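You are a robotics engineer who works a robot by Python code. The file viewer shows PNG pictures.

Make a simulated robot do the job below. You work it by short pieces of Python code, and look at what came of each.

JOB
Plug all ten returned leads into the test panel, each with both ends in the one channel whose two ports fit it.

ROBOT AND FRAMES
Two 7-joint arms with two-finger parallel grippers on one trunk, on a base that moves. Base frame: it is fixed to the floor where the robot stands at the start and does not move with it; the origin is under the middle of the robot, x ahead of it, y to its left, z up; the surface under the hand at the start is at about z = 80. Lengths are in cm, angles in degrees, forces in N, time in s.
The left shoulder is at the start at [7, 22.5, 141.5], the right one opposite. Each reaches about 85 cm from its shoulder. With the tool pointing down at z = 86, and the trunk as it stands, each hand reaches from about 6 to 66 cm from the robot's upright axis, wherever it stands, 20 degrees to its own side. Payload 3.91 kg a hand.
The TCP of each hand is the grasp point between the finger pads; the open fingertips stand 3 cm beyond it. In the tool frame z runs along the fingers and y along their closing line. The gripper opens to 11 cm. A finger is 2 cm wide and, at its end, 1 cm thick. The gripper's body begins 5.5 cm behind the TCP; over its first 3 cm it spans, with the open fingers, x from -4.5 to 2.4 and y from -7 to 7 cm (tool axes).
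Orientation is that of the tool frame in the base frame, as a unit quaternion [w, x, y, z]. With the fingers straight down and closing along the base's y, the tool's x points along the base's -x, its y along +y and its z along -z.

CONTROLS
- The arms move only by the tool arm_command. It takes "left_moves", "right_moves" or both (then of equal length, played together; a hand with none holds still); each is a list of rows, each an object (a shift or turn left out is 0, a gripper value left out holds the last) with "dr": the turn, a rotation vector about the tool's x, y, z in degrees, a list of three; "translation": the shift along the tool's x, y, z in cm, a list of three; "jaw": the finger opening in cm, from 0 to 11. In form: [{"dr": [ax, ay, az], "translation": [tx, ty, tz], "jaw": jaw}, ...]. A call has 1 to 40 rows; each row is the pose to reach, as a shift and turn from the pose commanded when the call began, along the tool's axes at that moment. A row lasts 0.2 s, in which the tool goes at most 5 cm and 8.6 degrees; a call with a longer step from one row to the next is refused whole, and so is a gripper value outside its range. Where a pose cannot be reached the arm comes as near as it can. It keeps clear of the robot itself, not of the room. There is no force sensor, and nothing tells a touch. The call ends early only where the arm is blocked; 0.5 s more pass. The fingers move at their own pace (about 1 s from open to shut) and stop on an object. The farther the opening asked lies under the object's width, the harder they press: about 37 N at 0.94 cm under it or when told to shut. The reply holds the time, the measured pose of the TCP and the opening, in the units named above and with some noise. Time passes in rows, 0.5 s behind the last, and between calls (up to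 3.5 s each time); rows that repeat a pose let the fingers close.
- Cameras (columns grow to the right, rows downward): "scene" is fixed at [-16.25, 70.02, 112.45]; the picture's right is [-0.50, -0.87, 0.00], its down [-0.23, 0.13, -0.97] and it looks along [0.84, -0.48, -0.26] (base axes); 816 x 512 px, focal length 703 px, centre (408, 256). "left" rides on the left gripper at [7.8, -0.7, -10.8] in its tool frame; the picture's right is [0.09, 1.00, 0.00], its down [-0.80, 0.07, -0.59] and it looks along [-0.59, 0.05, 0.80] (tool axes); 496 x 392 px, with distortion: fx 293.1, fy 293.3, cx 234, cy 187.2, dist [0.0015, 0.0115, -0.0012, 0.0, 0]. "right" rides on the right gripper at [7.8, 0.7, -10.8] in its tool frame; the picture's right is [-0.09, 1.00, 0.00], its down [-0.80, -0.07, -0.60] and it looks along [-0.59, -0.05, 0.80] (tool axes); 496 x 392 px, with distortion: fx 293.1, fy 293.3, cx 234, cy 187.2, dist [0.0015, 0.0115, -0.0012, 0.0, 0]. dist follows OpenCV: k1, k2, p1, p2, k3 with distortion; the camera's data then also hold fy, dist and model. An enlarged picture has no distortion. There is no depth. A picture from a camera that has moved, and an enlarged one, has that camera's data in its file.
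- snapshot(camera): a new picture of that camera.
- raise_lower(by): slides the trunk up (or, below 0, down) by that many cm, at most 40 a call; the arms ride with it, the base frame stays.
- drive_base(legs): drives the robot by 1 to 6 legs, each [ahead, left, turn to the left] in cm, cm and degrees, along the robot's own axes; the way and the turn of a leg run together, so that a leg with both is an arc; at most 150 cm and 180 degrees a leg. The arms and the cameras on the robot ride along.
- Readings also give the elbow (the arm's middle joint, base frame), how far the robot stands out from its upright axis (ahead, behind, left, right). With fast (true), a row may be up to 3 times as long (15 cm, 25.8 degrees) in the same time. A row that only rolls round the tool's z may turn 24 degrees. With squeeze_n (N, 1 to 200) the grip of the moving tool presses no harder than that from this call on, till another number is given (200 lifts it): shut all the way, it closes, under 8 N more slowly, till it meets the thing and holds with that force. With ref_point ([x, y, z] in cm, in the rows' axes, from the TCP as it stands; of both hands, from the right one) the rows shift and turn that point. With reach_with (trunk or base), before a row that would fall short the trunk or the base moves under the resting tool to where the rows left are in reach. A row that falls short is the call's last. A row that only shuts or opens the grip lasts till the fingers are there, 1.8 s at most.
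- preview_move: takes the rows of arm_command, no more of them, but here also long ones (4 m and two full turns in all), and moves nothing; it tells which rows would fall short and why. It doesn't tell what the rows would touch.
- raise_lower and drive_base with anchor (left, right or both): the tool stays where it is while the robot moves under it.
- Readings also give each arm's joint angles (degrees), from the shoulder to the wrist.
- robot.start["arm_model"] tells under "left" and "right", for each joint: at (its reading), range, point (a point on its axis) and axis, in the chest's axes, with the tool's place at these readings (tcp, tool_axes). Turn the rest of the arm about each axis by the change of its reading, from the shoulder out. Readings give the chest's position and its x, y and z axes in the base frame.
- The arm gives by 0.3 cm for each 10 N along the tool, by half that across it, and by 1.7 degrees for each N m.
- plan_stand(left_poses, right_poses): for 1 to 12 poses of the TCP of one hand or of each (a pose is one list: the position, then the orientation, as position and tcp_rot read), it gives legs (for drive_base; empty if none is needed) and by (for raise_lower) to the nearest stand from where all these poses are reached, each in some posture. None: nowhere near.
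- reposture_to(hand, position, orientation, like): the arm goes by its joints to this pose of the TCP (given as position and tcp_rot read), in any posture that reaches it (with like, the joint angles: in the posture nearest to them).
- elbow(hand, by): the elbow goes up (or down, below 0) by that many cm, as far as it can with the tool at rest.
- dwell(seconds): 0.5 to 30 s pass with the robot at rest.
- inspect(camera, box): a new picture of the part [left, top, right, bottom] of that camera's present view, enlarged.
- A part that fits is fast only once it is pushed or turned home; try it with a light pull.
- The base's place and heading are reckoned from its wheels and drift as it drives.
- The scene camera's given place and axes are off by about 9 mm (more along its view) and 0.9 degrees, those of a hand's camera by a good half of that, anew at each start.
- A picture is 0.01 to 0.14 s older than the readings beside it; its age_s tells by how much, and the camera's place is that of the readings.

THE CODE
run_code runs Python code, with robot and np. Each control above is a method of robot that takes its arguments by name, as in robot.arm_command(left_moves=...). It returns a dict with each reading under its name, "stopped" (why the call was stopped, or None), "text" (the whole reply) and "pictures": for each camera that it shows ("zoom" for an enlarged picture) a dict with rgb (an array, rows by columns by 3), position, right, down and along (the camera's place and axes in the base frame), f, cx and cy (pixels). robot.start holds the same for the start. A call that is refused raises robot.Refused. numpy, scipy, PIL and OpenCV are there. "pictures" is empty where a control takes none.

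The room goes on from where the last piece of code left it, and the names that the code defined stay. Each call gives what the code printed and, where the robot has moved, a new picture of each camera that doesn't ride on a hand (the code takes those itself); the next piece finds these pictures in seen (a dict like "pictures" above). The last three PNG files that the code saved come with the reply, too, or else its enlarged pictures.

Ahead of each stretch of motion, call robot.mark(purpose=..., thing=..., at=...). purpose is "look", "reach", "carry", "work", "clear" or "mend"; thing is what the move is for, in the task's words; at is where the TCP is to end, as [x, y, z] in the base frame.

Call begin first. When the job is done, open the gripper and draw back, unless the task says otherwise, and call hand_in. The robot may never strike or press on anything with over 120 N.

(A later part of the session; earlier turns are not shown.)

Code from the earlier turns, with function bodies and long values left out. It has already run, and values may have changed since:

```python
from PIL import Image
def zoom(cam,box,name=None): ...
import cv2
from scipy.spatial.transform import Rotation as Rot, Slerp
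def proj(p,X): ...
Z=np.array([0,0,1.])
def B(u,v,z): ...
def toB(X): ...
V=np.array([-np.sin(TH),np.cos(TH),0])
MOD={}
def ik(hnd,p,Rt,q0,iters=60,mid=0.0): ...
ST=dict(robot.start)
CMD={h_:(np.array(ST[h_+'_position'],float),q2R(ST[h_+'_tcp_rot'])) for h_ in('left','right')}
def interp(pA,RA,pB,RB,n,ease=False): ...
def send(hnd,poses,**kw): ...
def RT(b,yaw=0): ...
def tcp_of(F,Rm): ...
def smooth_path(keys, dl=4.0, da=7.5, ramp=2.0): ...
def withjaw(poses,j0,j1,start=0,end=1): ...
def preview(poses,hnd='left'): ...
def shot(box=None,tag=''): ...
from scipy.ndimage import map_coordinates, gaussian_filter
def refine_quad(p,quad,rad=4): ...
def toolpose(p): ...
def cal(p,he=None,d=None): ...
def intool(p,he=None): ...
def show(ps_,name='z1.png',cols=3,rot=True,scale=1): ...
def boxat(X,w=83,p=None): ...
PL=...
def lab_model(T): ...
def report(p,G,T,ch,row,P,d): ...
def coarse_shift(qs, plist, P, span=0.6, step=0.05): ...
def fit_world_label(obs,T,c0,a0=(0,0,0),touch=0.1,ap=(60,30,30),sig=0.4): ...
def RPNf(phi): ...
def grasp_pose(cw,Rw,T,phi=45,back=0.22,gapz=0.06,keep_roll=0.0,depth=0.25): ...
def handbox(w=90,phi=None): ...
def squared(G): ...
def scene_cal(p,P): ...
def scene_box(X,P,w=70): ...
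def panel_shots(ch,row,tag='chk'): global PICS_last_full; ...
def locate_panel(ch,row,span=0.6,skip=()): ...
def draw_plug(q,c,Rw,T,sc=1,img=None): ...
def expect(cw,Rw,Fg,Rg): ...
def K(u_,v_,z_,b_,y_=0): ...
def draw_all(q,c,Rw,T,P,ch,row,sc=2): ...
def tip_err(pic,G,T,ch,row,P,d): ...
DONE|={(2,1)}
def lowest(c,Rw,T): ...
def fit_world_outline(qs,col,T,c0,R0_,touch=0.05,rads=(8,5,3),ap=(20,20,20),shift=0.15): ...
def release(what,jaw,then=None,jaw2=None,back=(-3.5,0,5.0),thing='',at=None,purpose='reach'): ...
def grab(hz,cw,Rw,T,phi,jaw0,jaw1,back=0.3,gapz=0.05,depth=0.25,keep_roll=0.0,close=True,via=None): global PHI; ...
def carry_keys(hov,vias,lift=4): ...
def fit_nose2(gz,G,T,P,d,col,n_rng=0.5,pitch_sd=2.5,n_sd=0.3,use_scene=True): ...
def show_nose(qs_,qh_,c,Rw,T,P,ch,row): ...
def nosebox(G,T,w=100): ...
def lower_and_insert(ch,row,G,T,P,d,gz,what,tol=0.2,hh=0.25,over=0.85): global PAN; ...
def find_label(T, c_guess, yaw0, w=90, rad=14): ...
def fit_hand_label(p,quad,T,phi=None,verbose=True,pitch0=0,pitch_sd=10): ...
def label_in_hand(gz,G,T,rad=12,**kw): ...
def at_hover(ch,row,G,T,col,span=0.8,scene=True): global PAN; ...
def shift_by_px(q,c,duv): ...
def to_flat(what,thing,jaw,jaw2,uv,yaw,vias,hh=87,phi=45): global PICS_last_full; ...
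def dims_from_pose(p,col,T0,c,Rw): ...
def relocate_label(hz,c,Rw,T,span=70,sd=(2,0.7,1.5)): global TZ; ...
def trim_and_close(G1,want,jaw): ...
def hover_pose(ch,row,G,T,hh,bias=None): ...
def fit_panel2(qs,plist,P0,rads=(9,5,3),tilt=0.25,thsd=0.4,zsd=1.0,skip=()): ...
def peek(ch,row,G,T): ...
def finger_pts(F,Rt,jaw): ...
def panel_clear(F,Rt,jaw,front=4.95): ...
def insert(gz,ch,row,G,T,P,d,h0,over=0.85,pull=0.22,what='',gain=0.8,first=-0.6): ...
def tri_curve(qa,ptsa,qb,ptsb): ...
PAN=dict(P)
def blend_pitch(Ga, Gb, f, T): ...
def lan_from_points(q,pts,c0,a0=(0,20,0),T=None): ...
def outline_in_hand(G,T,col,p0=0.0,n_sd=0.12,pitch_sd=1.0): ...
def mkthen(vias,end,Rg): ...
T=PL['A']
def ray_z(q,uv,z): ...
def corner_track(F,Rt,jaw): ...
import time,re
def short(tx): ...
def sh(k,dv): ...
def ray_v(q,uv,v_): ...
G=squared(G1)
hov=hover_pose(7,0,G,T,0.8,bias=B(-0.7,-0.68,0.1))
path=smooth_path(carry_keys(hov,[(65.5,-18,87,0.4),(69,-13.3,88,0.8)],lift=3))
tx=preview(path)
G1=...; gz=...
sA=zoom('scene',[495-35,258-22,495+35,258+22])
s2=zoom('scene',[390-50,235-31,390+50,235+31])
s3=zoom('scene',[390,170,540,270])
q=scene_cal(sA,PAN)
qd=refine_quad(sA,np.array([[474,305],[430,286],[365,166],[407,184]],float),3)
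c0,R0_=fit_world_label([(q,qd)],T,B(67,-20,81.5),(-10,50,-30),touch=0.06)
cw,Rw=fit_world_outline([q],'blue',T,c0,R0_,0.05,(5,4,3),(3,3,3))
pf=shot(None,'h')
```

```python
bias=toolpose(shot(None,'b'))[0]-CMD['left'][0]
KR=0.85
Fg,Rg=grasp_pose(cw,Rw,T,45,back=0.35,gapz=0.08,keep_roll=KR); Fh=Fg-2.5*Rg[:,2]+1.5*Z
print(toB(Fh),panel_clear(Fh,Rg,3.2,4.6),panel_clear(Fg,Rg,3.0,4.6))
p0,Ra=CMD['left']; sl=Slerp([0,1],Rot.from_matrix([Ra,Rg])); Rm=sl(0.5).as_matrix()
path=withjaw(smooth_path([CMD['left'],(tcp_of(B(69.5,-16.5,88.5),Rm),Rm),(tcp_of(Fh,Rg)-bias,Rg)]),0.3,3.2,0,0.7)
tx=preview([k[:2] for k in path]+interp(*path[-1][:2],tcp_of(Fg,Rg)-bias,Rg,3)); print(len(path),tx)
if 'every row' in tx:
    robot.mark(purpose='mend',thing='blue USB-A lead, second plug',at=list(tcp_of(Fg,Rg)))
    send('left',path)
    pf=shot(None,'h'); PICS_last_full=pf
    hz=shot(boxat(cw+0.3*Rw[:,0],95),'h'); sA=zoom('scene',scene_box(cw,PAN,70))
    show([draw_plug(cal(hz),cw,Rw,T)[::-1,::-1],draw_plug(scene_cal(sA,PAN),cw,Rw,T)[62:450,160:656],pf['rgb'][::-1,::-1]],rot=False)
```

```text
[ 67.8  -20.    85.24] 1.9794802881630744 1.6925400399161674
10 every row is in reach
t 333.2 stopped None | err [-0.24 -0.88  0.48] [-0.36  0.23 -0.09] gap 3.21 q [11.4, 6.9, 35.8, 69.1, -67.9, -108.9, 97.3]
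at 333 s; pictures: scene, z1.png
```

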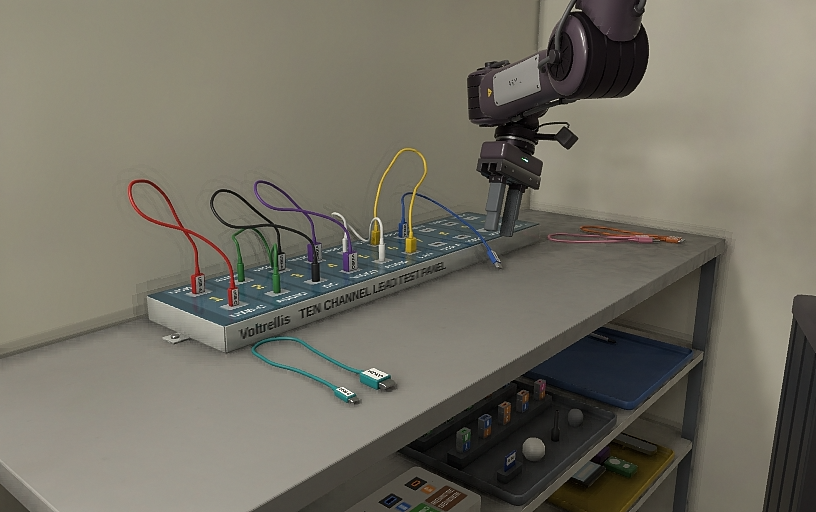

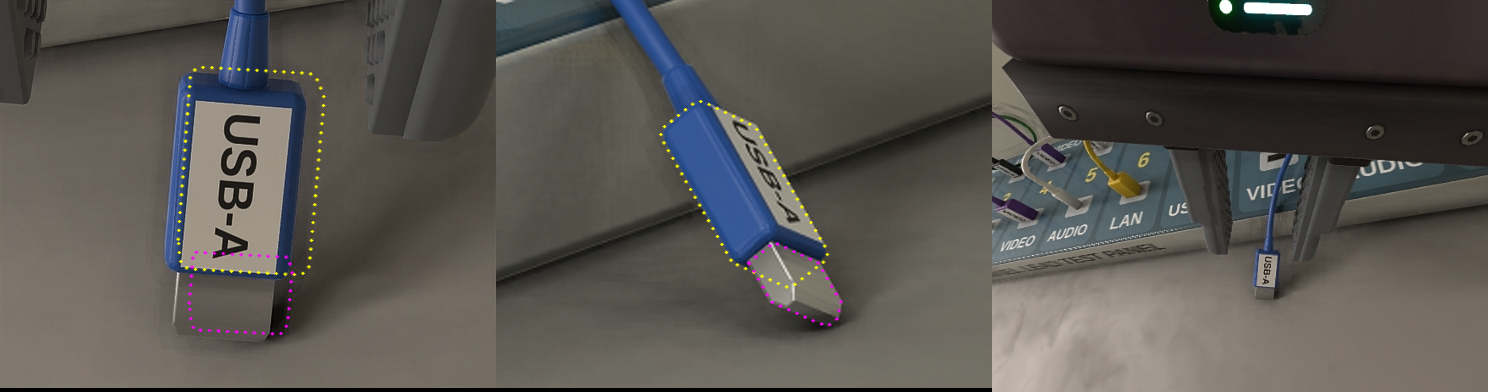

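```python
print(toB(ST['left_elbow']))
c1,R1=relocate_label(hz,cw,Rw,T,sd=(2,1.5,2))
Fg,Rg=grasp_pose(c1,R1,T,45,back=0.35,gapz=0.08,keep_roll=KR)
G0=expect(c1,R1,Fg,Rg); hov=hover_pose(7,0,squared((G0[0]*[1,0,1],G0[1])),T,0.8,bias=B(-0.65,-0.7,0.3))
sl=Slerp([0,1],Rot.from_matrix([Rg,hov[1]])); Rm=sl(0.6).as_matrix()
print(preview([(tcp_of(Fg,Rg),Rg),(tcp_of(Fg,Rg)+3*Z,Rg),(tcp_of(B(68.5,-14,87.5),Rm),Rm),(hov[0]+2*Z,hov[1]),hov,(hov[0]-3*Z,hov[1])]))
Image.fromarray(draw_plug(cal(hz),c1,R1,T)[::-1,::-1]).save('z1.png')
```

```text
[ 46.59  -6.28 111.79]
  plug [ 67.74 -18.89  81.43] [-20.89  34.89 -31.13] lowest 79.94 TZ 79.92 res 1.2
every row is in reach
at 333 s; pictures: scene, z1.png
```

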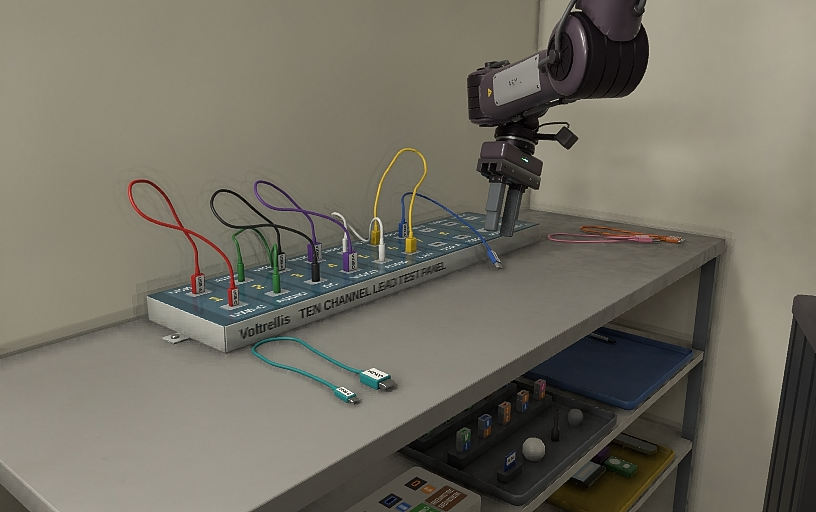

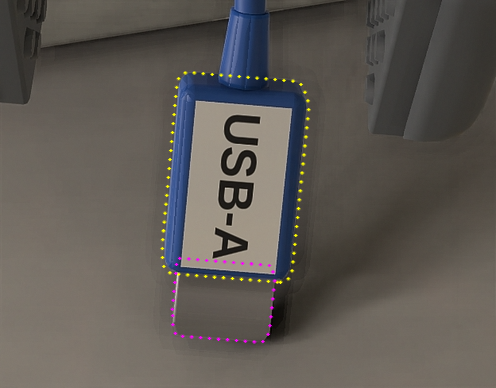

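```python
robot.mark(purpose='mend',thing='blue USB-A lead, second plug',at=list(tcp_of(Fg,Rg)))
G=grab(hz,c1,R1,T,45,3.2,2.7,back=0.3,gapz=0.0,depth=0.45,keep_roll=KR)
if G is not None:
    gz=shot(handbox(),'g'); G1=label_in_hand(gz,G,T,rad=9)
    s_=zoom('scene',scene_box(c1,PAN,70))
    show([gz['rgb'][::-1,::-1],draw_plug(intool(gz),*G1,T)[::-1,::-1],s_['rgb'][62:450,160:656]],rot=False)
```

```text
t 335.1 stopped None | err [-0.31 -0.9   0.25] [-0.3   0.11  0.01] gap 1.43 q [9.5, 13.7, 27.0, 60.9, -64.8, -97.1, 98.8]
  expected (p,w,n) [-0.19 -0.01  0.14] F [ 67.68 -18.8   81.21] wrist [ 69.69 -26.98 101.54]
  plug centre - F (p,w,n): [-0.309, -0.016, 0.152] roll,pitch,yaw [-2.37  6.25 -0.03] res 6.66
at 335 s; pictures: scene, z1.png
```

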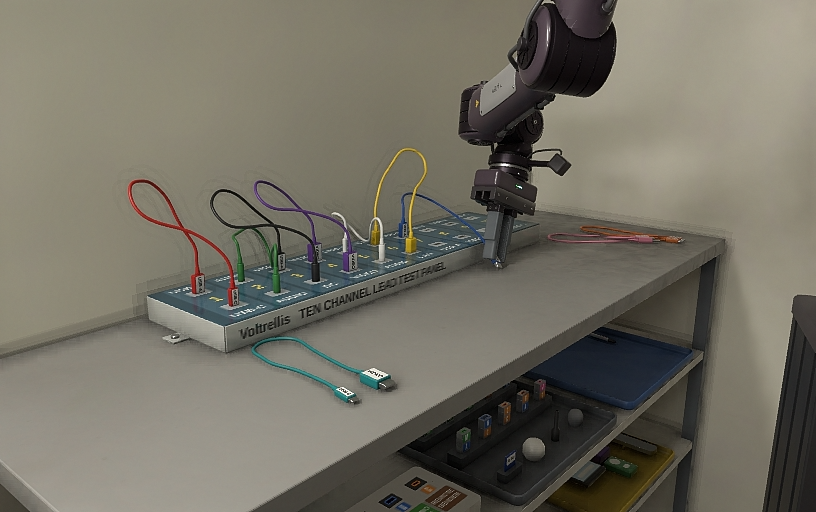

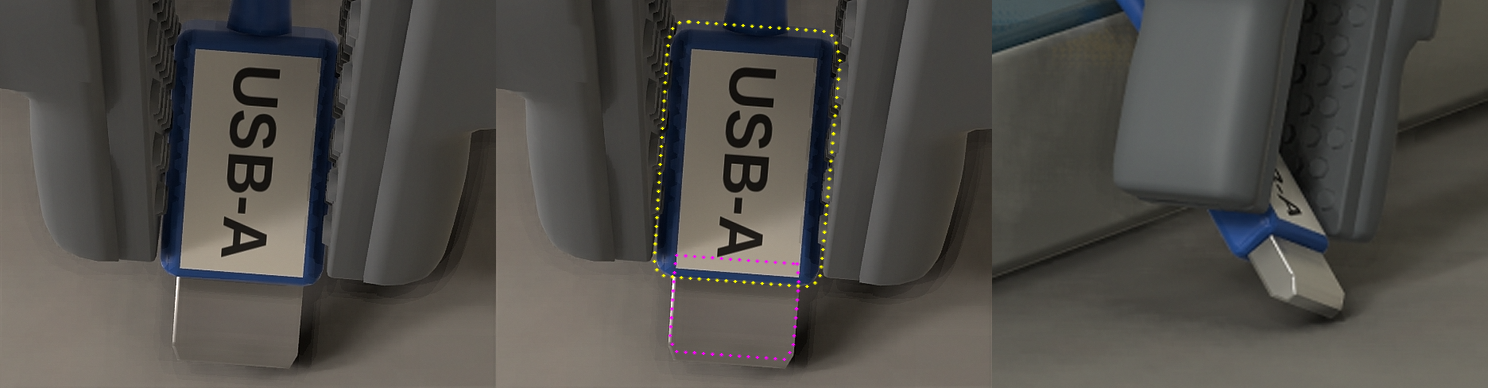

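```python
def label_in_hand(gz,G,T,rad=12,**kw):
    q=intool(gz); img=cv2.GaussianBlur(gz['rgb'].min(2).astype(np.float32),(0,0),1.5); lm=lab_model(T); t=np.linspace(0.05,0.95,10)[:,None]
    def ring(s_):
        a_=lm*[1+s_/(T['lL']/2),1+s_/(T['lW']/2),1]; return np.concatenate([a_[i]*(1-t)+a_[(i+1)%4]*t for i in range(4)])
    best=(-1e9,)
    for n_ in np.arange(-0.4,0.41,0.1):
        D=np.array([[a_,b_,n_] for a_ in np.arange(-0.6,0.61,0.025) for b_ in np.arange(-0.15,0.151,0.025)]); sc=0
        for rr,sg in((ring(-0.04),1),(ring(0.05),-1)):
            uv=proj(q,G[0]+(D[:,None]+rr[None]).reshape(-1,3)@G[1].T)[0]; sc=sc+sg*map_coordinates(img,uv.T[::-1],order=1,mode='nearest').reshape(len(D),-1).mean(1)
        if sc.max()>best[0]: best=(sc.max(),D[sc.argmax()])
    qd=refine_quad(gz,proj(q,G[0]+(lm+best[1])@G[1].T)[0],5); qd=refine_quad(gz,qd,3); return fit_hand_label(gz,qd,T,**kw)
G1=label_in_hand(gz,G,T); G=squared(G1)
hov=hover_pose(7,0,G,T,0.8,bias=B(-0.65,-0.7,0.25))
path=smooth_path(carry_keys(hov,[(67.5,-15,87,0.5),(71,-13.8,87.8,0.85)],lift=3),dl=3.2,da=6.5,ramp=2.5)
tx=preview(path); print(len(path),tx)
if 'every row' in tx:
    robot.mark(purpose='carry',thing='blue USB-A lead, second plug',at=list(hov[0]))
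    r=send('left',path)
    if r['left_finger_gap']>1: gz,P,d,G1,G2=at_hover(7,0,G,T,'blue',0.8)
```

```text
plug centre - F (p,w,n): [-0.293, -0.018, 0.2] roll,pitch,yaw [-2.48 -1.03 -0.14] res 0.26
13 every row is in reach
t 338.6 stopped None | err [-0.27 -0.81 -0.11] [-0.44  0.53 -0.15] gap 1.42 q [-7.2, 67.9, -50.4, 98.8, 6.8, -67.8, 126.8]
  camTCP err [-0.57 -0.75  0.01] [-0.36  0.64 -0.09]
  panel {'th': 20.44, 'u0': 75.11, 'v0': 24.06, 'z': 83.42} tilt [ 0.17 -0.19] med 0.82 [(7, 0, 60), (6, 0, 24), (6, 1, 24), (8, 0, 60), (8, 1, 60), (5, 0, 21), (5, 1, 25), (9, 1, 60)]
  plug centre - F (p,w,n): [-0.29, -0.022, 0.166] roll,pitch,yaw [-2.51 -1.42 -0.47] res 0.32
  tip - port (u,v,z): 0.077 -0.104 0.545  turn about u,v,z [0.52 0.92 2.38]
  nose fit (p,w,n,pitch,yaw) [-0.01  0.   -0.09 -3.56  0.46] [60, 46, 36] centre-F [-0.27 -0.02 -0.  ]
  tip - port (u,v,z): 0.135 -0.124 0.527  turn about u,v,z [-0.41  4.49 -0.13]
at 339 s; pictures: scene, z1.png, z2.png
```

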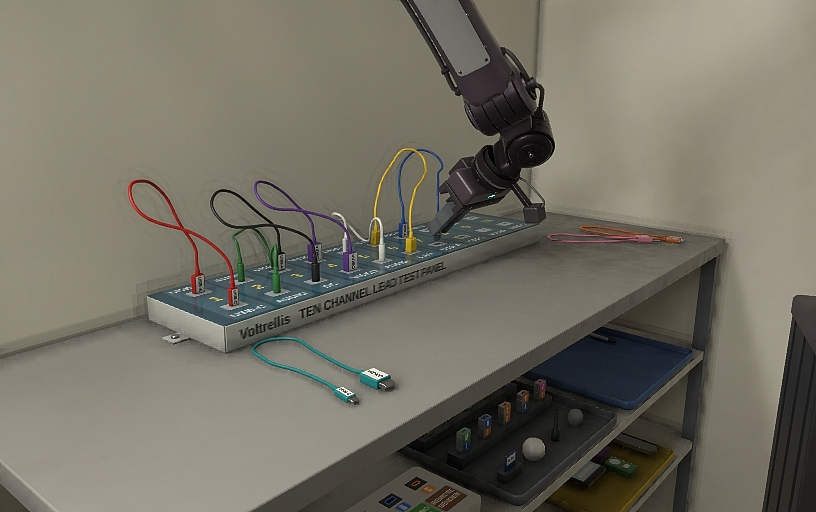

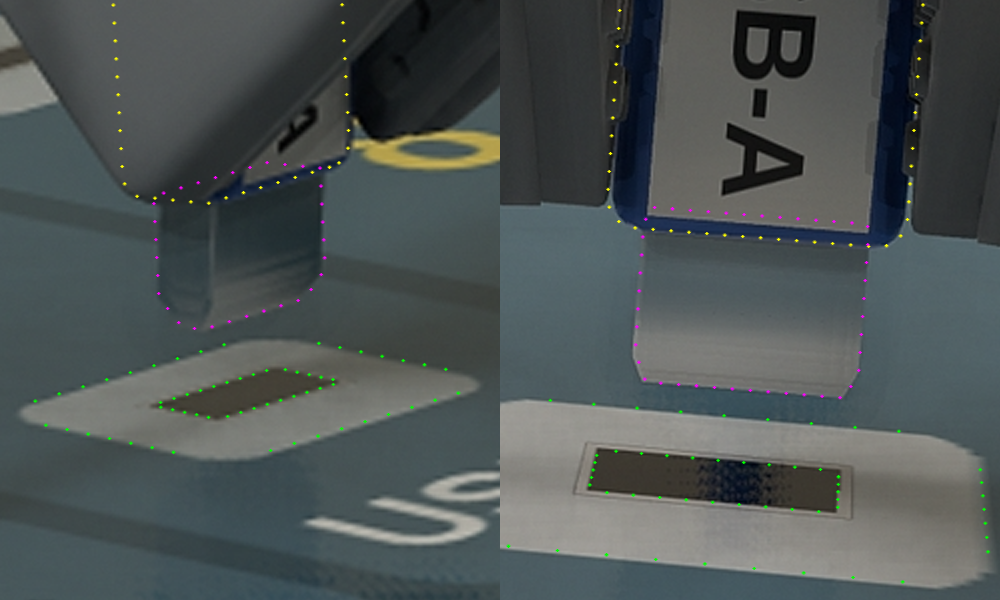

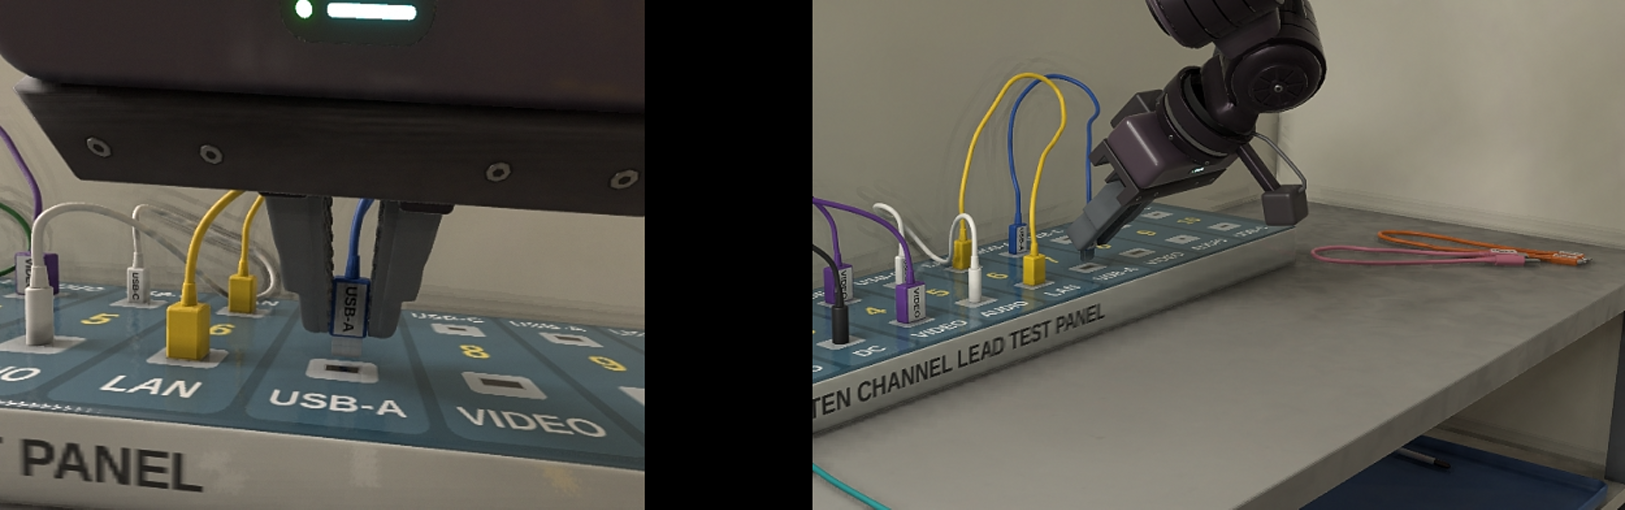

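```python
G=G1; DU=0.05
ok,info=lower_and_insert(7,0,G,T,P,d,gz,'blue USB-A lead, second plug',over=0.9); print(ok)
```

```text
correction [-0.19  0.12 -0.33]
t 339.3 stopped None | err [-0.15 -0.99 -0.04] [-0.23  0.57  0.12] gap 1.42 q [-5.3, 67.3, -53.7, 98.0, 10.4, -68.7, 125.2]
  camTCP err [-0.48 -0.67 -0.1 ] [-0.38  0.49  0.1 ]
  panel {'th': 20.41, 'u0': 74.89, 'v0': 23.73, 'z': 83.35} tilt [ 0.07 -0.15] med 0.56 [(7, 1, 6), (6, 1, 14), (8, 1, 6), (5, 0, 17), (5, 1, 13), (9, 1, 6)]
tip err [0.33 0.45 0.2 ]
OFF
False
at 339 s; pictures: scene, 1327_zoom.png, 1328_zoom.png, 1329_zoom.png
```

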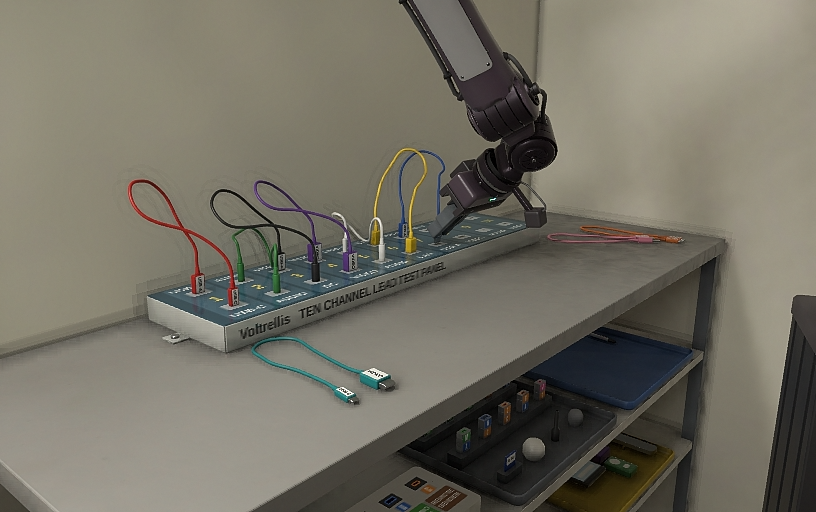

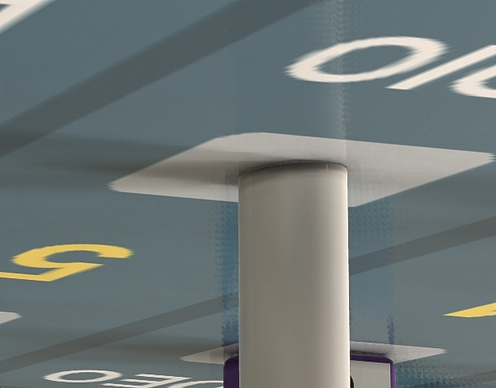

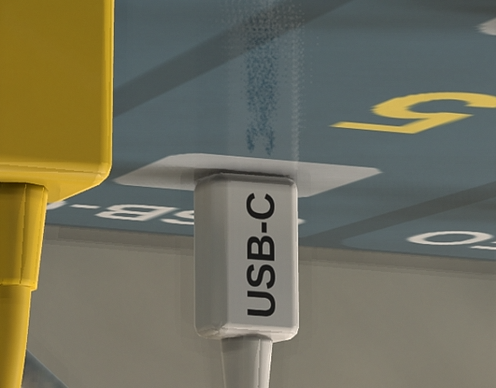

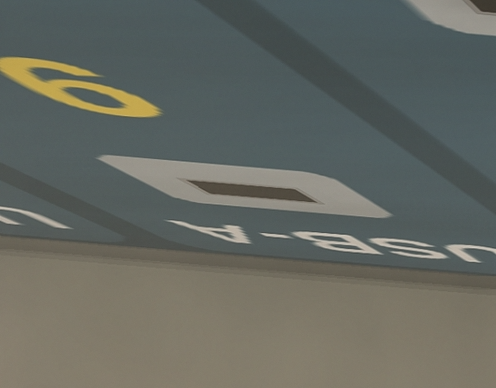

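```python
pf,P,d,qq,pl_=locate_panel(7,0,span=0.15); e=tip_err(pf,G,T,7,0,P,d); print(e)
gz=shot(nosebox(G,T),'g'); G2,qs_,qh_,c,Rw=fit_nose2(gz,G,T,P,d,'blue',use_scene=False,n_sd=0.01,pitch_sd=0.2); report(gz,G2,T,7,0,P,d); show_nose(qs_,qh_,c,Rw,T,P,7,0)
```

```text
  camTCP err [-0.48 -0.67 -0.1 ] [-0.38  0.49  0.1 ]
  panel {'th': 20.41, 'u0': 75.24, 'v0': 24.14, 'z': 83.27} tilt [ 0.39 -0.08] med 0.84 [(7, 0, 54), (6, 0, 24), (6, 1, 24), (8, 0, 60), (8, 1, 60), (5, 0, 24), (5, 1, 25), (9, 1, 60)]
[-0.03  0.07  0.27]
  nose fit (p,w,n,pitch,yaw) [-0.02 -0.    0.01 -1.81  0.4 ] [60, 37] centre-F [-0.31 -0.02  0.13]
  tip - port (u,v,z): -0.098 0.072 0.289  turn about u,v,z [-0.25  1.78  0.24]
at 339 s; pictures: z1.png
```

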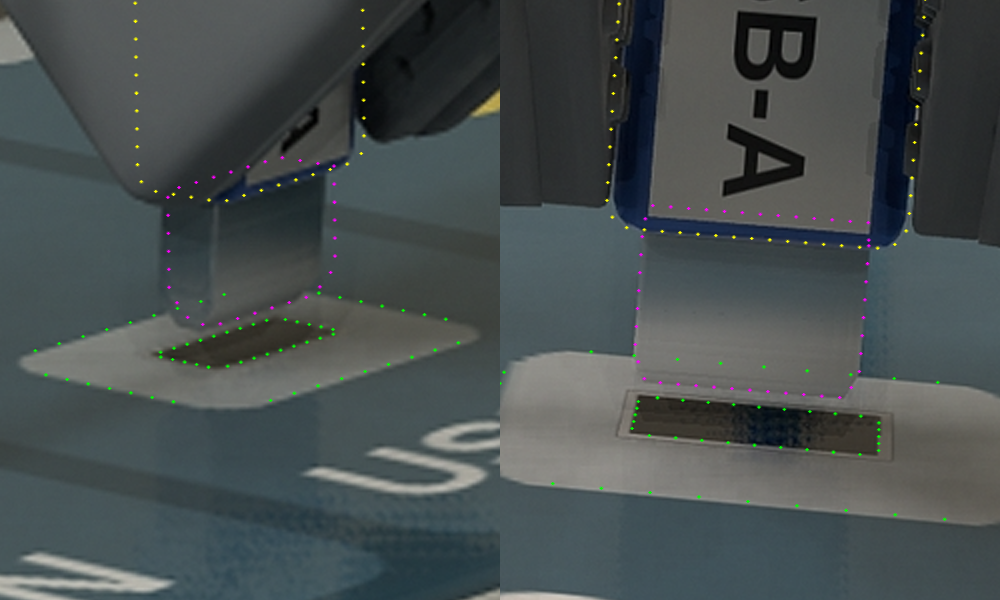

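```python
import io,contextlib
def locate_panel(ch,row,span=0.6,skip=()):
    pf,pl_,ii=panel_shots(ch,row); qs=[cal(p_) for p_ in ii]
    print('  camTCP err',toB(toolpose(pf)[0]-CMD['left'][0]),np.degrees(Rot.from_matrix(toolpose(pf)[1]@CMD['left'][1].T).as_rotvec()))
    best=None
    for sp in (span,0.3,0.15,0.05):
        buf=io.StringIO()
        with contextlib.redirect_stdout(buf): res=fit_panel2(qs,pl_,coarse_shift(qs[:3],pl_[:3],PAN,sp),skip=skip)
        tx=buf.getvalue(); n=sum(int(k) for k in re.findall(r'\(\d+, \d, (\d+)\)',tx))
        if best is None or n>best[0]+10: best=(n,res,tx)
        if n>190: break
    print(best[2],end=''); P,d,qq=best[1]
    return pf,P,d,qq,pl_
PAN=dict(P)
ok,l0=insert(pf,7,0,G,T,P,d,e[2],what='blue USB-A lead, second plug',over=0.9)
pf2,P2,d2,qq,pl_=locate_panel(7,0,skip=[(7,0)]); print('tip',tip_err(pf2,G,T,7,0,P2,d2),'of',-T['l'],ok)
if ok: DONE.add((7,0))
```

```text
t 340.2 stopped None | err [-0.21 -0.87  0.2 ] [-0.22 -0.05  0.37] gap 1.42 q [-3.7, 66.4, -56.2, 96.6, 13.1, -68.5, 123.9]
  lag change [-0.1  -0.03  0.3 ]
t 341.0 stopped None | err [-0.34 -0.85  0.84] [-0.1  -0.5   0.25] gap 1.42 q [-2.3, 65.1, -58.4, 94.6, 15.3, -68.1, 122.5]
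  lag change [-0.15  0.08  0.92]
  camTCP err [-0.65 -0.71  0.88] [-0.03 -0.46  0.31]
  panel {'th': 20.5, 'u0': 75.15, 'v0': 23.97, 'z': 83.41} tilt [ 0.09 -0.18] med 0.81 [(7, 0, 12), (6, 0, 24), (6, 1, 24), (8, 0, 60), (8, 1, 60), (5, 0, 24), (5, 1, 24), (9, 1, 60)]
  pressed: tip [-0.01 -0.01 -0.89]
t 341.9 stopped None | err [-0.14 -0.82 -0.1 ] [-0.5   0.47 -0.1 ] gap 1.42 q [-4.3, 66.2, -56.0, 96.2, 13.2, -67.4, 123.7]
  lag change [-0.01  0.1  -0.03]
  camTCP err [-0.56 -0.63 -0.1 ] [-0.52  0.51 -0.13]
  panel {'th': 20.57, 'u0': 75.13, 'v0': 23.94, 'z': 83.41} tilt [0.15 0.12] med 0.8 [(7, 0, 13), (6, 0, 24), (6, 1, 24), (8, 0, 60), (8, 1, 60), (5, 0, 22), (5, 1, 24), (9, 1, 60)]
tip [-0.03  0.   -0.85] of -0.88 True
at 342 s; pictures: scene, z1.png
```

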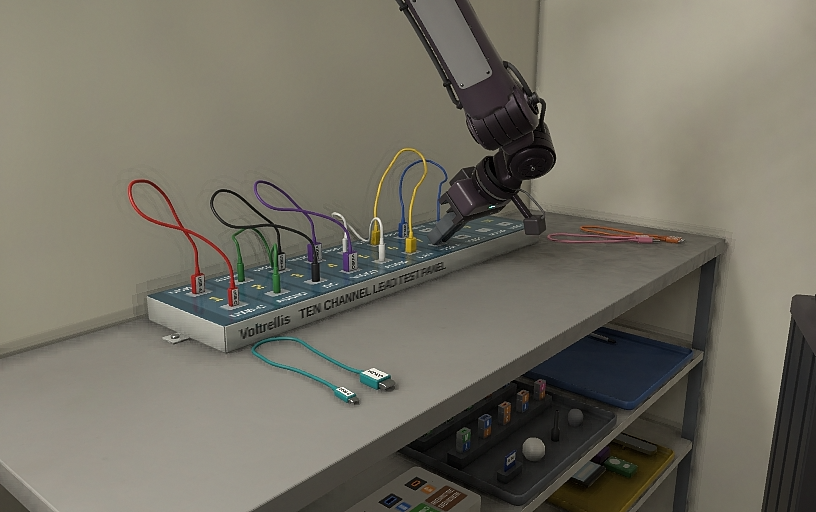

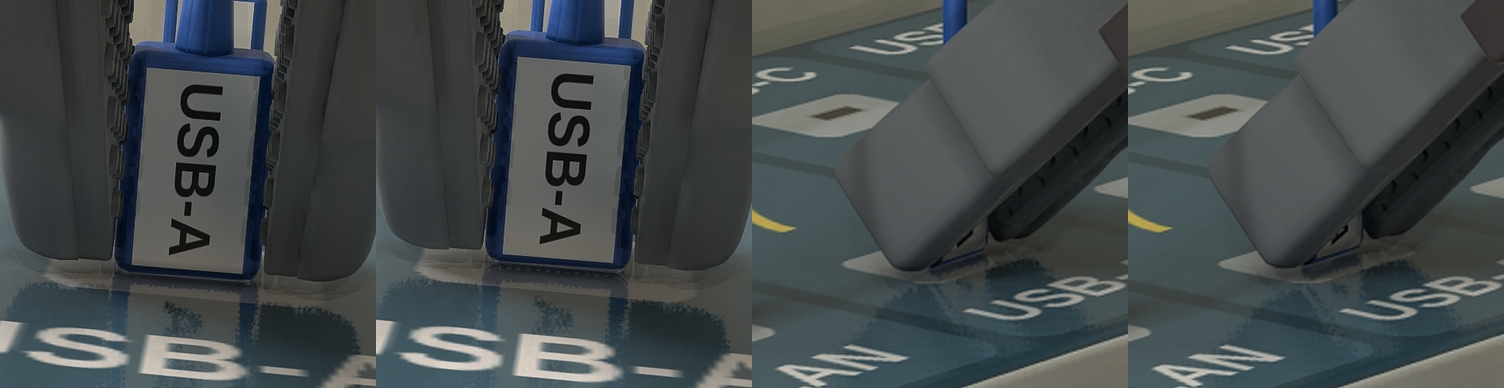

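```python
T=PL['C']; print(T)
sA=zoom('scene',[235,315,415,428]); Image.fromarray(sA['rgb']).save('z1.png')
p0,Ra=CMD['left']
for vias in ([(65,-10,91,0.35),(56,10,89,0.8)],[(65,-10,91,0.15),(56,10,89,0.5)],[(63,-13,91,0.7),(55,10,89,1.0)]):
    then=mkthen(vias,(53.6,27.2,85.5),RT(-45,-7))
    path=smooth_path([CMD['left'],(p0+B(-3.5,0,5),Ra)]+then)
    print(len(path),short(preview(path+[K(52.8,27.2,80.6,-45,-7)])))
```

```text
{'lL': 1.917, 'lW': 0.81, 'L': 2.2, 'W': 1.2, 'H': 0.66, 'l': 0.65, 'w': 0.83, 'h': 0.26}
18 ok
17 ok
23 ok
at 342 s; pictures: scene, z1.png
```

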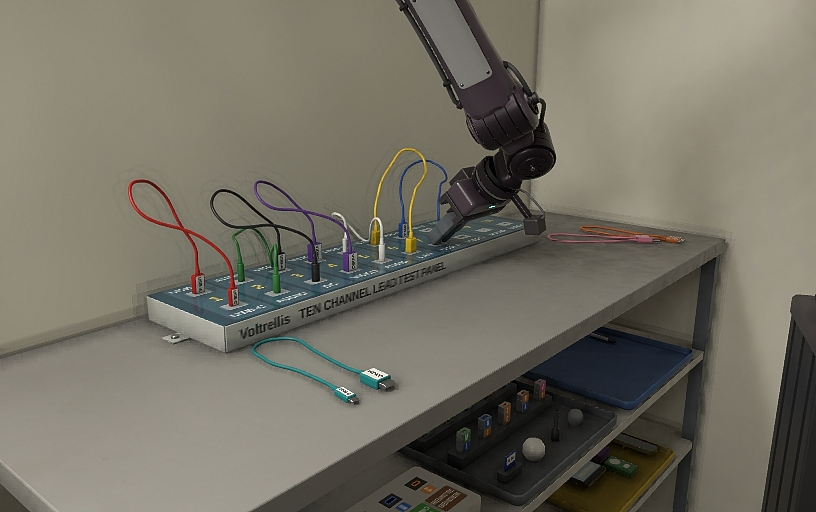

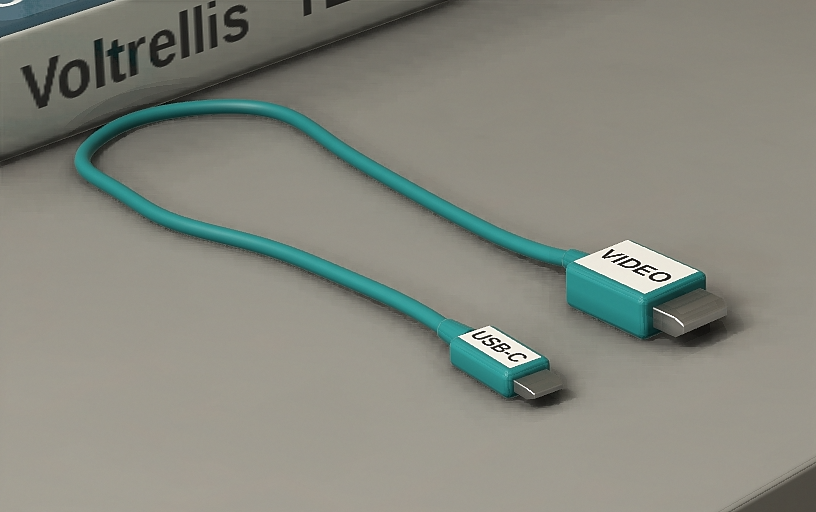

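```python
q=scene_cal(sA,PAN)
pts=[(440,325),(380,291),(300,258),(220,235),(150,212),(100,182),(82,160),(100,135),(150,115),(220,106),(280,112),(340,152),(420,196),(500,237),(562,258)]
X=np.array([ray_z(q,np.array(p_),80.1) for p_ in pts]); print(np.round([toB(x) for x in X],1)[:,:2].tolist(),np.linalg.norm(np.diff(X,axis=0),axis=1).sum())
Gc=(np.array([0,0,3.])+RPNf(45)@np.array([-0.14,0,-0.42]),RPNf(45))
h81=hover_pose(8,1,Gc,T,0.8,bias=np.zeros(3)); h80=hover_pose(8,0,Gc,T,0.8,bias=np.zeros(3))
pre=[(p0+B(-3.5,0,5),Ra)]+mkthen([(65,-10,91,0.35),(56,10,89,0.8)],(53.6,27.2,85.5),RT(-45,-7))+[K(52.8,27.2,80.6,-45,-7),K(52,25,96,-45,-12)]
for dv in (0,-7,-15,-27):
  for tl,zz in ((-45,113),(-30,111)):
    a=pre+[K(52,23,zz,tl,-20)]
    b=[K(52,(23+dv-25)/2,zz,tl,-40),K(52,-25,zz,tl,-55),K(59,-18,102,-24,-48),K(68,-19,95,3,-27),K(75,-23.5,90,32,-8),h81]
    c=[K(78,-21,90,45,0),K(70,-22,92,20,2),K(65,-30,86,-18,5),K(65,-30,81,-18,5),K(66,-24,87,5,2),h80]
    print(dv,tl,len(a),len(a)+len(b),short(preview(a+[sh(k,dv) for k in b+c])))
```

```text
[[55.5, 27.5], [57.7, 27.2], [60.4, 27.2], [62.7, 27.6], [65.0, 27.8], [67.3, 27.5], [68.7, 27.0], [69.7, 25.7], [69.8, 24.1], [68.9, 22.5], [67.5, 21.8], [64.4, 22.5], [60.9, 23.0], [57.8, 23.4], [55.9, 23.3]] 31.758911564016216
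0 -45 7 13 row 6 joint 1, 5 at its end 
0 -30 7 13 row 6 joint 1, 5 at its end 
-7 -45 7 13 row 6 joint 1, 5 at its end 
-7 -30 7 13 row 6 joint 1, 5 at its end 
-15 -45 7 13 row 6 joint 1, 5 at its end 
-15 -30 7 13 row 6 joint 1, 5 at its end 
-27 -45 7 13 row 6 joint 1, 5 at its end 
-27 -30 7 13 row 6 joint 1, 5 at its end
at 342 s; pictures: scene
```

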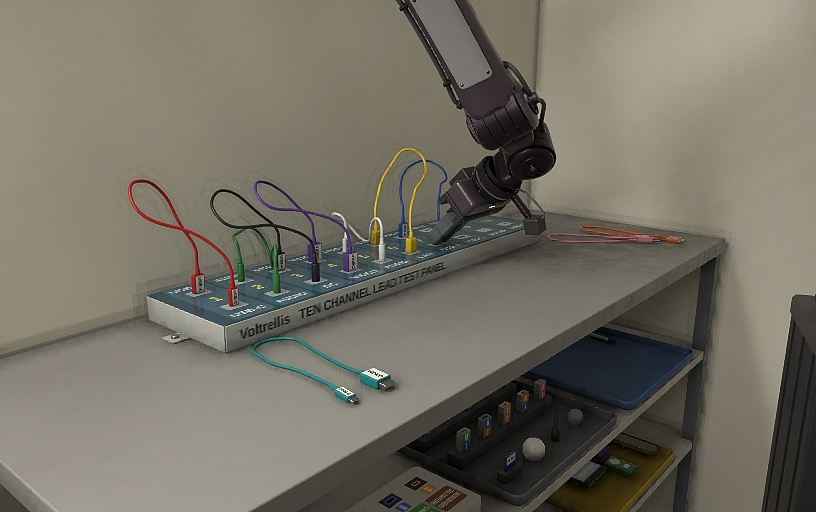

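```python
pre=[(p0+B(-3.5,0,5),Ra)]+mkthen([(65,-10,91,0.35),(56,10,89,0.8)],(53.6,27.2,85.5),RT(-45,-7))+[K(52.8,27.2,80.6,-45,-7)]
for tl,zz in ((-30,113),(-15,111),(0,109),(20,107)):
  for yaw in (-7,-30,-55):
    for uu in (54,59):
        a=pre+[K((53+uu)/2,25,94,(tl-45)/2,(yaw-7)/2),K(uu,22,zz,tl,yaw)]
        o=[]
        for dv in (0,-27):
            b=[K(uu,(22+dv-25)/2,zz,tl,(yaw-55)/2),K(uu,-25,zz,tl,-55),K(61,-18,100,max(tl,-20),-48),K(68,-19,95,max(tl,3),-27),K(75,-23.5,90,32,-8),h81]
            o.append(short(preview(a+[sh(k,dv) for k in b])))
        print(tl,yaw,uu,o)
```

```text
-30 -7 54 ['row 6 joint 1, 5 at its end ', 'row 6 joint 1, 5 at its end ']
-30 -7 59 ['row 6 joint 1, 5 at its end ', 'row 6 joint 1, 5 at its end ']
-30 -30 54 ['row 6 joint 1, 5 at its end ', 'row 6 joint 1, 5 at its end ']
-30 -30 59 ['row 6 joint 1, 5 at its end ', 'row 6 joint 1, 5 at its end ']
-30 -55 54 ['row 6 joint 1, 5 at its end ', 'row 6 joint 1, 5 at its end ']
-30 -55 59 ['row 6 joint 1, 5 at its end ', 'row 6 joint 1, 5 at its end ']
-15 -7 54 ['row 6 joint 1, 5 at its end ', 'row 6 joint 1, 5 at its end ']
-15 -7 59 ['row 6 joint 1, 5 at its end ', 'row 6 joint 1, 5 at its end ']
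-15 -30 54 ['row 6 joint 1, 5 at its end ', 'row 6 joint 1, 5 at its end ']
-15 -30 59 ['row 6 joint 1, 5 at its end ', 'row 6 joint 1, 5 at its end ']
-15 -55 54 ['row 6 joint 1, 5 at its end ', 'row 6 joint 1, 5 at its end ']
-15 -55 59 ['row 6 joint 1, 5 at its end ', 'row 6 joint 1, 5 at its end ']
0 -7 54 ['row 6 joint 1, 5 at its end ', 'row 6 joint 1, 5 at its end ']
0 -7 59 ['row 6 joint 1, 5 at its end ', 'row 6 joint 1, 5 at its end ']
0 -30 54 ['row 6 joint 1, 5 at its end ', 'row 6 joint 1, 5 at its end ']
0 -30 59 ['row 6 joint 1, 5 at its end ', 'row 6 joint 1, 5 at its end ']
0 -55 54 ['row 6 joint 1, 5 at its end ', 'row 6 joint 1, 5 at its end ']
0 -55 59 ['row 6 joint 1, 5 at its end ', 'row 6 joint 1, 5 at its end ']
20 -7 54 ['row 6 joint 1, 5 at its end ', 'row 6 joint 1, 5 at its end ']
20 -7 59 ['row 6 joint 1, 5 at its end ', 'row 6 joint 1, 5 at its end ']
20 -30 54 ['row 6 joint 1, 5 at its end ', 'row 6 joint 1, 5 at its end ']
20 -30 59 ['row 6 joint 1, 5 at its end ', 'row 6 joint 1, 5 at its end ']
20 -55 54 ['row 6 joint 1, 5 at its end ', 'row 6 joint 1, 5 at its end ']
20 -55 59 ['row 6 joint 1, 5 at its end ', 'row 6 joint 1, 5 at its end ']
at 342 s; pictures: scene
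```

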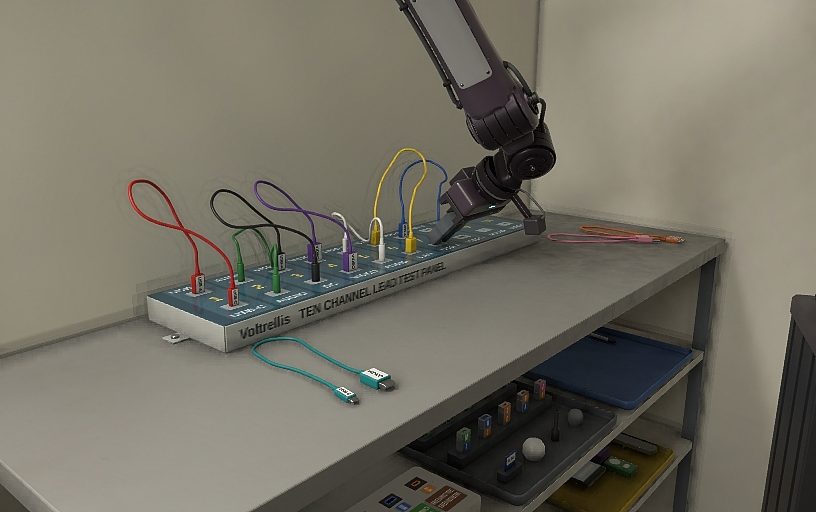

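```python
rng=np.random.default_rng(0)
def sols(k,dv=0,dz=0,dh=0,n=40):
    A=np.array(ST['chest axes'])@Rot.from_euler('z',-dh,degrees=True).as_matrix(); c=np.array(ST['chest position'])+dv*V+dz*Z
    lo,hi=MOD['left']['rng'].T; out=[]
    for _ in range(n):
        q,e,P_=ik('left',A@(k[0]-c),A@k[1],lo+(hi-lo)*rng.random(7),iters=50)
        if e<0.1: out.append(np.r_[q,toB(A.T@P_[3]+c),np.minimum(q-lo,hi-q).min()])
    return np.array(out)
np.set_printoptions(linewidth=170,suppress=True)
for nm,k in dict(pick=K(52.8,27.2,80.6,-45,-7),l94=K(53.5,25,94,-30,-18),l109=K(55,22,109,0,-30),l113=K(55,22,113,-40,-30),mid=K(55,0,111,-20,-45)).items():
    s=sols(k); print(nm,len(s))
    if len(s):
        s=s[np.argsort(s[:,0])]; print(np.round(s[np.unique(np.linspace(0,len(s)-1,7).astype(int))]).astype(int))
```

```text
pick 16
[[ -34   64  -46   51  -52   40  107   61   16  128   32]
 [ -34   47    2   27  -84    1   73   56   17  122    0]
 [  -7   72 -102   61   -6   50  144   64   11  129   28]
 [   9   68 -133   59   20   49  165   65    9  128    7]
 [ 146  116  134   51  -52   40  107   61   16  128   13]
 [ 164  109   94   60  -18   49  135   64   13  129    6]
 [ 168  108   86   60  -12   49  139   64   12  129    2]]
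l94 20
[[ -50  107  -71  106   13   22  141   69    5  144   16]
 [  21  110 -120  106  -17   21  124   64   14  148   27]
 [  35  113 -128  105  -25   20  120   63   16  148   19]
 [  74  131 -137  101  -59    8  102   54   25  144   10]
 [  96   66  129  105   32   19  151   69    0  140   18]
 [ 140   73  102  106    9   22  139   68    6  145   30]
 [ 170   74   81  106   -3   22  132   67   10  147    0]]
l109 13
[[ -66  121 -100  132   74    2  115   69   -2  146    0]
 [ -62  121 -102  132   72    3  114   69   -2  147    4]
 [   0  144 -127  135   22   14  101   56    8  164    3]
 [  95   60   91  131   84   -2  116   69   -3  142    0]
 [  96   60   91  131   84   -2  116   69   -3  142    0]
 [ 132   57   70  133   64    5  113   67   -1  151   11]
 [ 169   43   54  134   34   12  105   60    5  161    1]]
l113 16
[[-63 145 -83 125  33  37 137  65 -13 151   2]
 [ 33 140 -94 122 -73  27 101  54  18 158   7]
 [ 46 140 -96 120 -84  22  98  52  22 155   0]
 [ 69  32  98 120  83  22 151  64 -15 131   1]
 [163  38  94 126 -21  39 117  60   1 162   7]
 [169  39  93 126 -28  38 115  60   3 162   1]
 [170  39  93 125 -29  38 114  60   3 162   0]]
mid 0
at 342 s; pictures: none, as the robot has not moved
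```

```python
ways=dict(a=[(65,-10,91,0.35),(56,10,89,0.8)],b=[(65,-10,91,0.15),(56,10,89,0.5)],c=[(63,-13,91,0.7),(55,10,89,1.0)],d=[(65,-8,91,0.1),(57,16,90,0.3)])
lifts=dict(
  r1=[K(54,24,88,-30,-5),K(55,16,98,-5,0),K(55,0,100,10,0)],
  r2=[K(54,24,86,-20,-5),K(56,18,96,15,0),K(57,0,101,25,0)],
  r3=[K(54,24,88,-35,10),K(55,18,100,-15,30),K(55,0,103,0,35)],
  r4=[K(53,22,86,-40,-7),K(53,10,92,-30,-7),K(53,-5,96,-20,-7)],
  r5=[K(54,27,86,-15,0),K(56,26,96,20,5),K(58,22,106,35,10)])
for wn,vias in ways.items():
    pre=[(p0+B(-3.5,0,5),Ra)]+mkthen(vias,(53.6,27.2,85.5),RT(-45,-7))+[K(52.8,27.2,80.6,-45,-7)]
    print(wn,[(ln,short(preview(pre+l_))) for ln,l_ in lifts.items()])
```

```text
a [('r1', 'row 6 joint 1, 5 at its end '), ('r2', "row 7 the arm would meet the robot's body"), ('r3', 'row 6 joint 1, 5 at its end '), ('r4', 'row 7 joint 1, 5 at its end '), ('r5', "row 7 the arm would meet the robot's body")]
b [('r1', 'row 8 joint 1, 4 at its end '), ('r2', 'row 8 joint 4 at its end '), ('r3', 'row 8 joint 2, 7 at its end '), ('r4', 'ok'), ('r5', 'row 8 joint 3, 5 at its end ')]
c [('r1', 'row 8 joint 1, 4 at its end '), ('r2', 'row 8 joint 4 at its end '), ('r3', 'row 8 joint 2, 7 at its end '), ('r4', 'ok'), ('r5', 'row 8 joint 3, 5 at its end ')]
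d [('r1', 'row 8 joint 1, 4 at its end '), ('r2', 'row 8 joint 1, 4 at its end '), ('r3', 'row 8 joint 2, 7 at its end '), ('r4', 'ok'), ('r5', 'row 8 joint 3, 5 at its end ')]
at 342 s; pictures: scene
```

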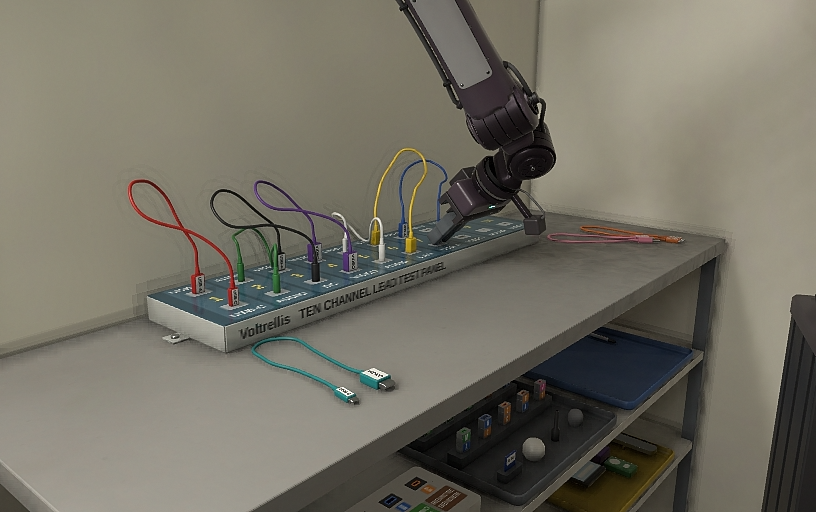

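```python
pre=[(p0+B(-3.5,0,5),Ra)]+mkthen(ways['b'],(53.6,27.2,85.5),RT(-45,-7))+[K(52.8,27.2,80.6,-45,-7)]
for tl,zz,yw in ((-40,114,45),(-30,113,45),(-20,112,45),(-30,113,25),(-30,113,60)):
    a=pre+[K(54,26,96,(tl-45)/2,yw/3),K(55,24,zz,tl,yw)]
    b=[K(55,-12,102,tl,yw*0.9),K(57,-24,94,-15,yw/2),K(68,-28,91,10,5),K(76,-23.5,89,38,0),h81]
    o=[short(preview(a))]
    for y2,v2 in ((-35,-15),(-10,-19)):
        c=[K(78,-21,90,45,0),K(70,-20,92,20,y2/3),K(64,v2,86,-20,y2),K(64,v2,81,-20,y2),K(66,-19,87,5,y2/2),h80]
        o.append(short(preview(a+[sh(k,-27) for k in b+c])))
    print(tl,yw,len(a),len(a)+len(b),o)
```

```text
-40 45 7 12 ['ok', 'ok', 'ok']
-30 45 7 12 ['ok', 'ok', 'ok']
-20 45 7 12 ['row 7 joint 2, 7 at its end ', 'row 7 joint 2, 7 at its end ', 'row 7 joint 2, 7 at its end ']
-30 25 7 12 ['ok', 'ok', 'ok']
-30 60 7 12 ['row 7 joint 2, 7 at its end ', 'row 7 joint 2, 7 at its end ', 'row 7 joint 2, 7 at its end ']
at 342 s; pictures: scene
```

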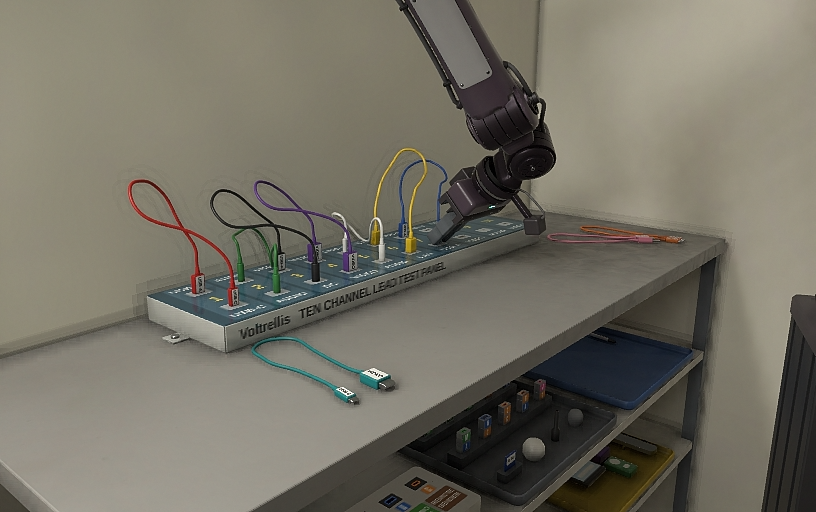

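```python
then=mkthen(ways['b'],(53.9,27.7,85.0),RT(-45,-7))
path=smooth_path([(p0-0.15*Z,Ra),(p0+B(-3.5,0,5),Ra)]+then)
tl,zz,yw=-35,113.5,42
a=[K(52.8,27.2,80.6,-45,-7),K(54,26,96,(tl-45)/2,yw/3),K(55,24,zz,tl,yw)]
b=[K(55,-12,102,tl,yw*0.9),K(57,-24,94,-15,yw/2),K(68,-28,91,10,5),K(76,-23.5,89,38,0),h81]
tx=short(preview(path+a+[sh(k,-27) for k in b])); print(len(path),tx)
if tx=='ok':
    r=release('blue USB-A lead, second plug',2.8,then,2.6,thing='teal lead, USB-C plug',at=a[0][0])
    pf=shot(None,'h'); PICS_last_full=pf
    hz,cw,Rw=find_label(T,B(53.0,27.2,80.25),-7)
    show([pf['rgb'][::-1,::-1],draw_plug(cal(hz),cw,Rw,T)[::-1,::-1]],rot=False,scale=1.5)
```

```text
18 ok
t 342.9 stopped None | err [-0.39 -0.94  0.15] [-0.19  0.37  0.4 ] gap 2.85 q [-4.1, 65.7, -55.7, 96.0, 12.8, -68.2, 123.6]
t 347.5 stopped None | err [-0.19 -0.61  0.16] [-0.53  0.43  0.25] gap 2.64 q [-37.2, 78.6, -60.6, 68.7, -26.3, 46.9, 128.0]
  label [52.95 27.35 80.11] yaw -8.9 table z 79.779 res 0.3
at 348 s; pictures: scene, z1.png
```

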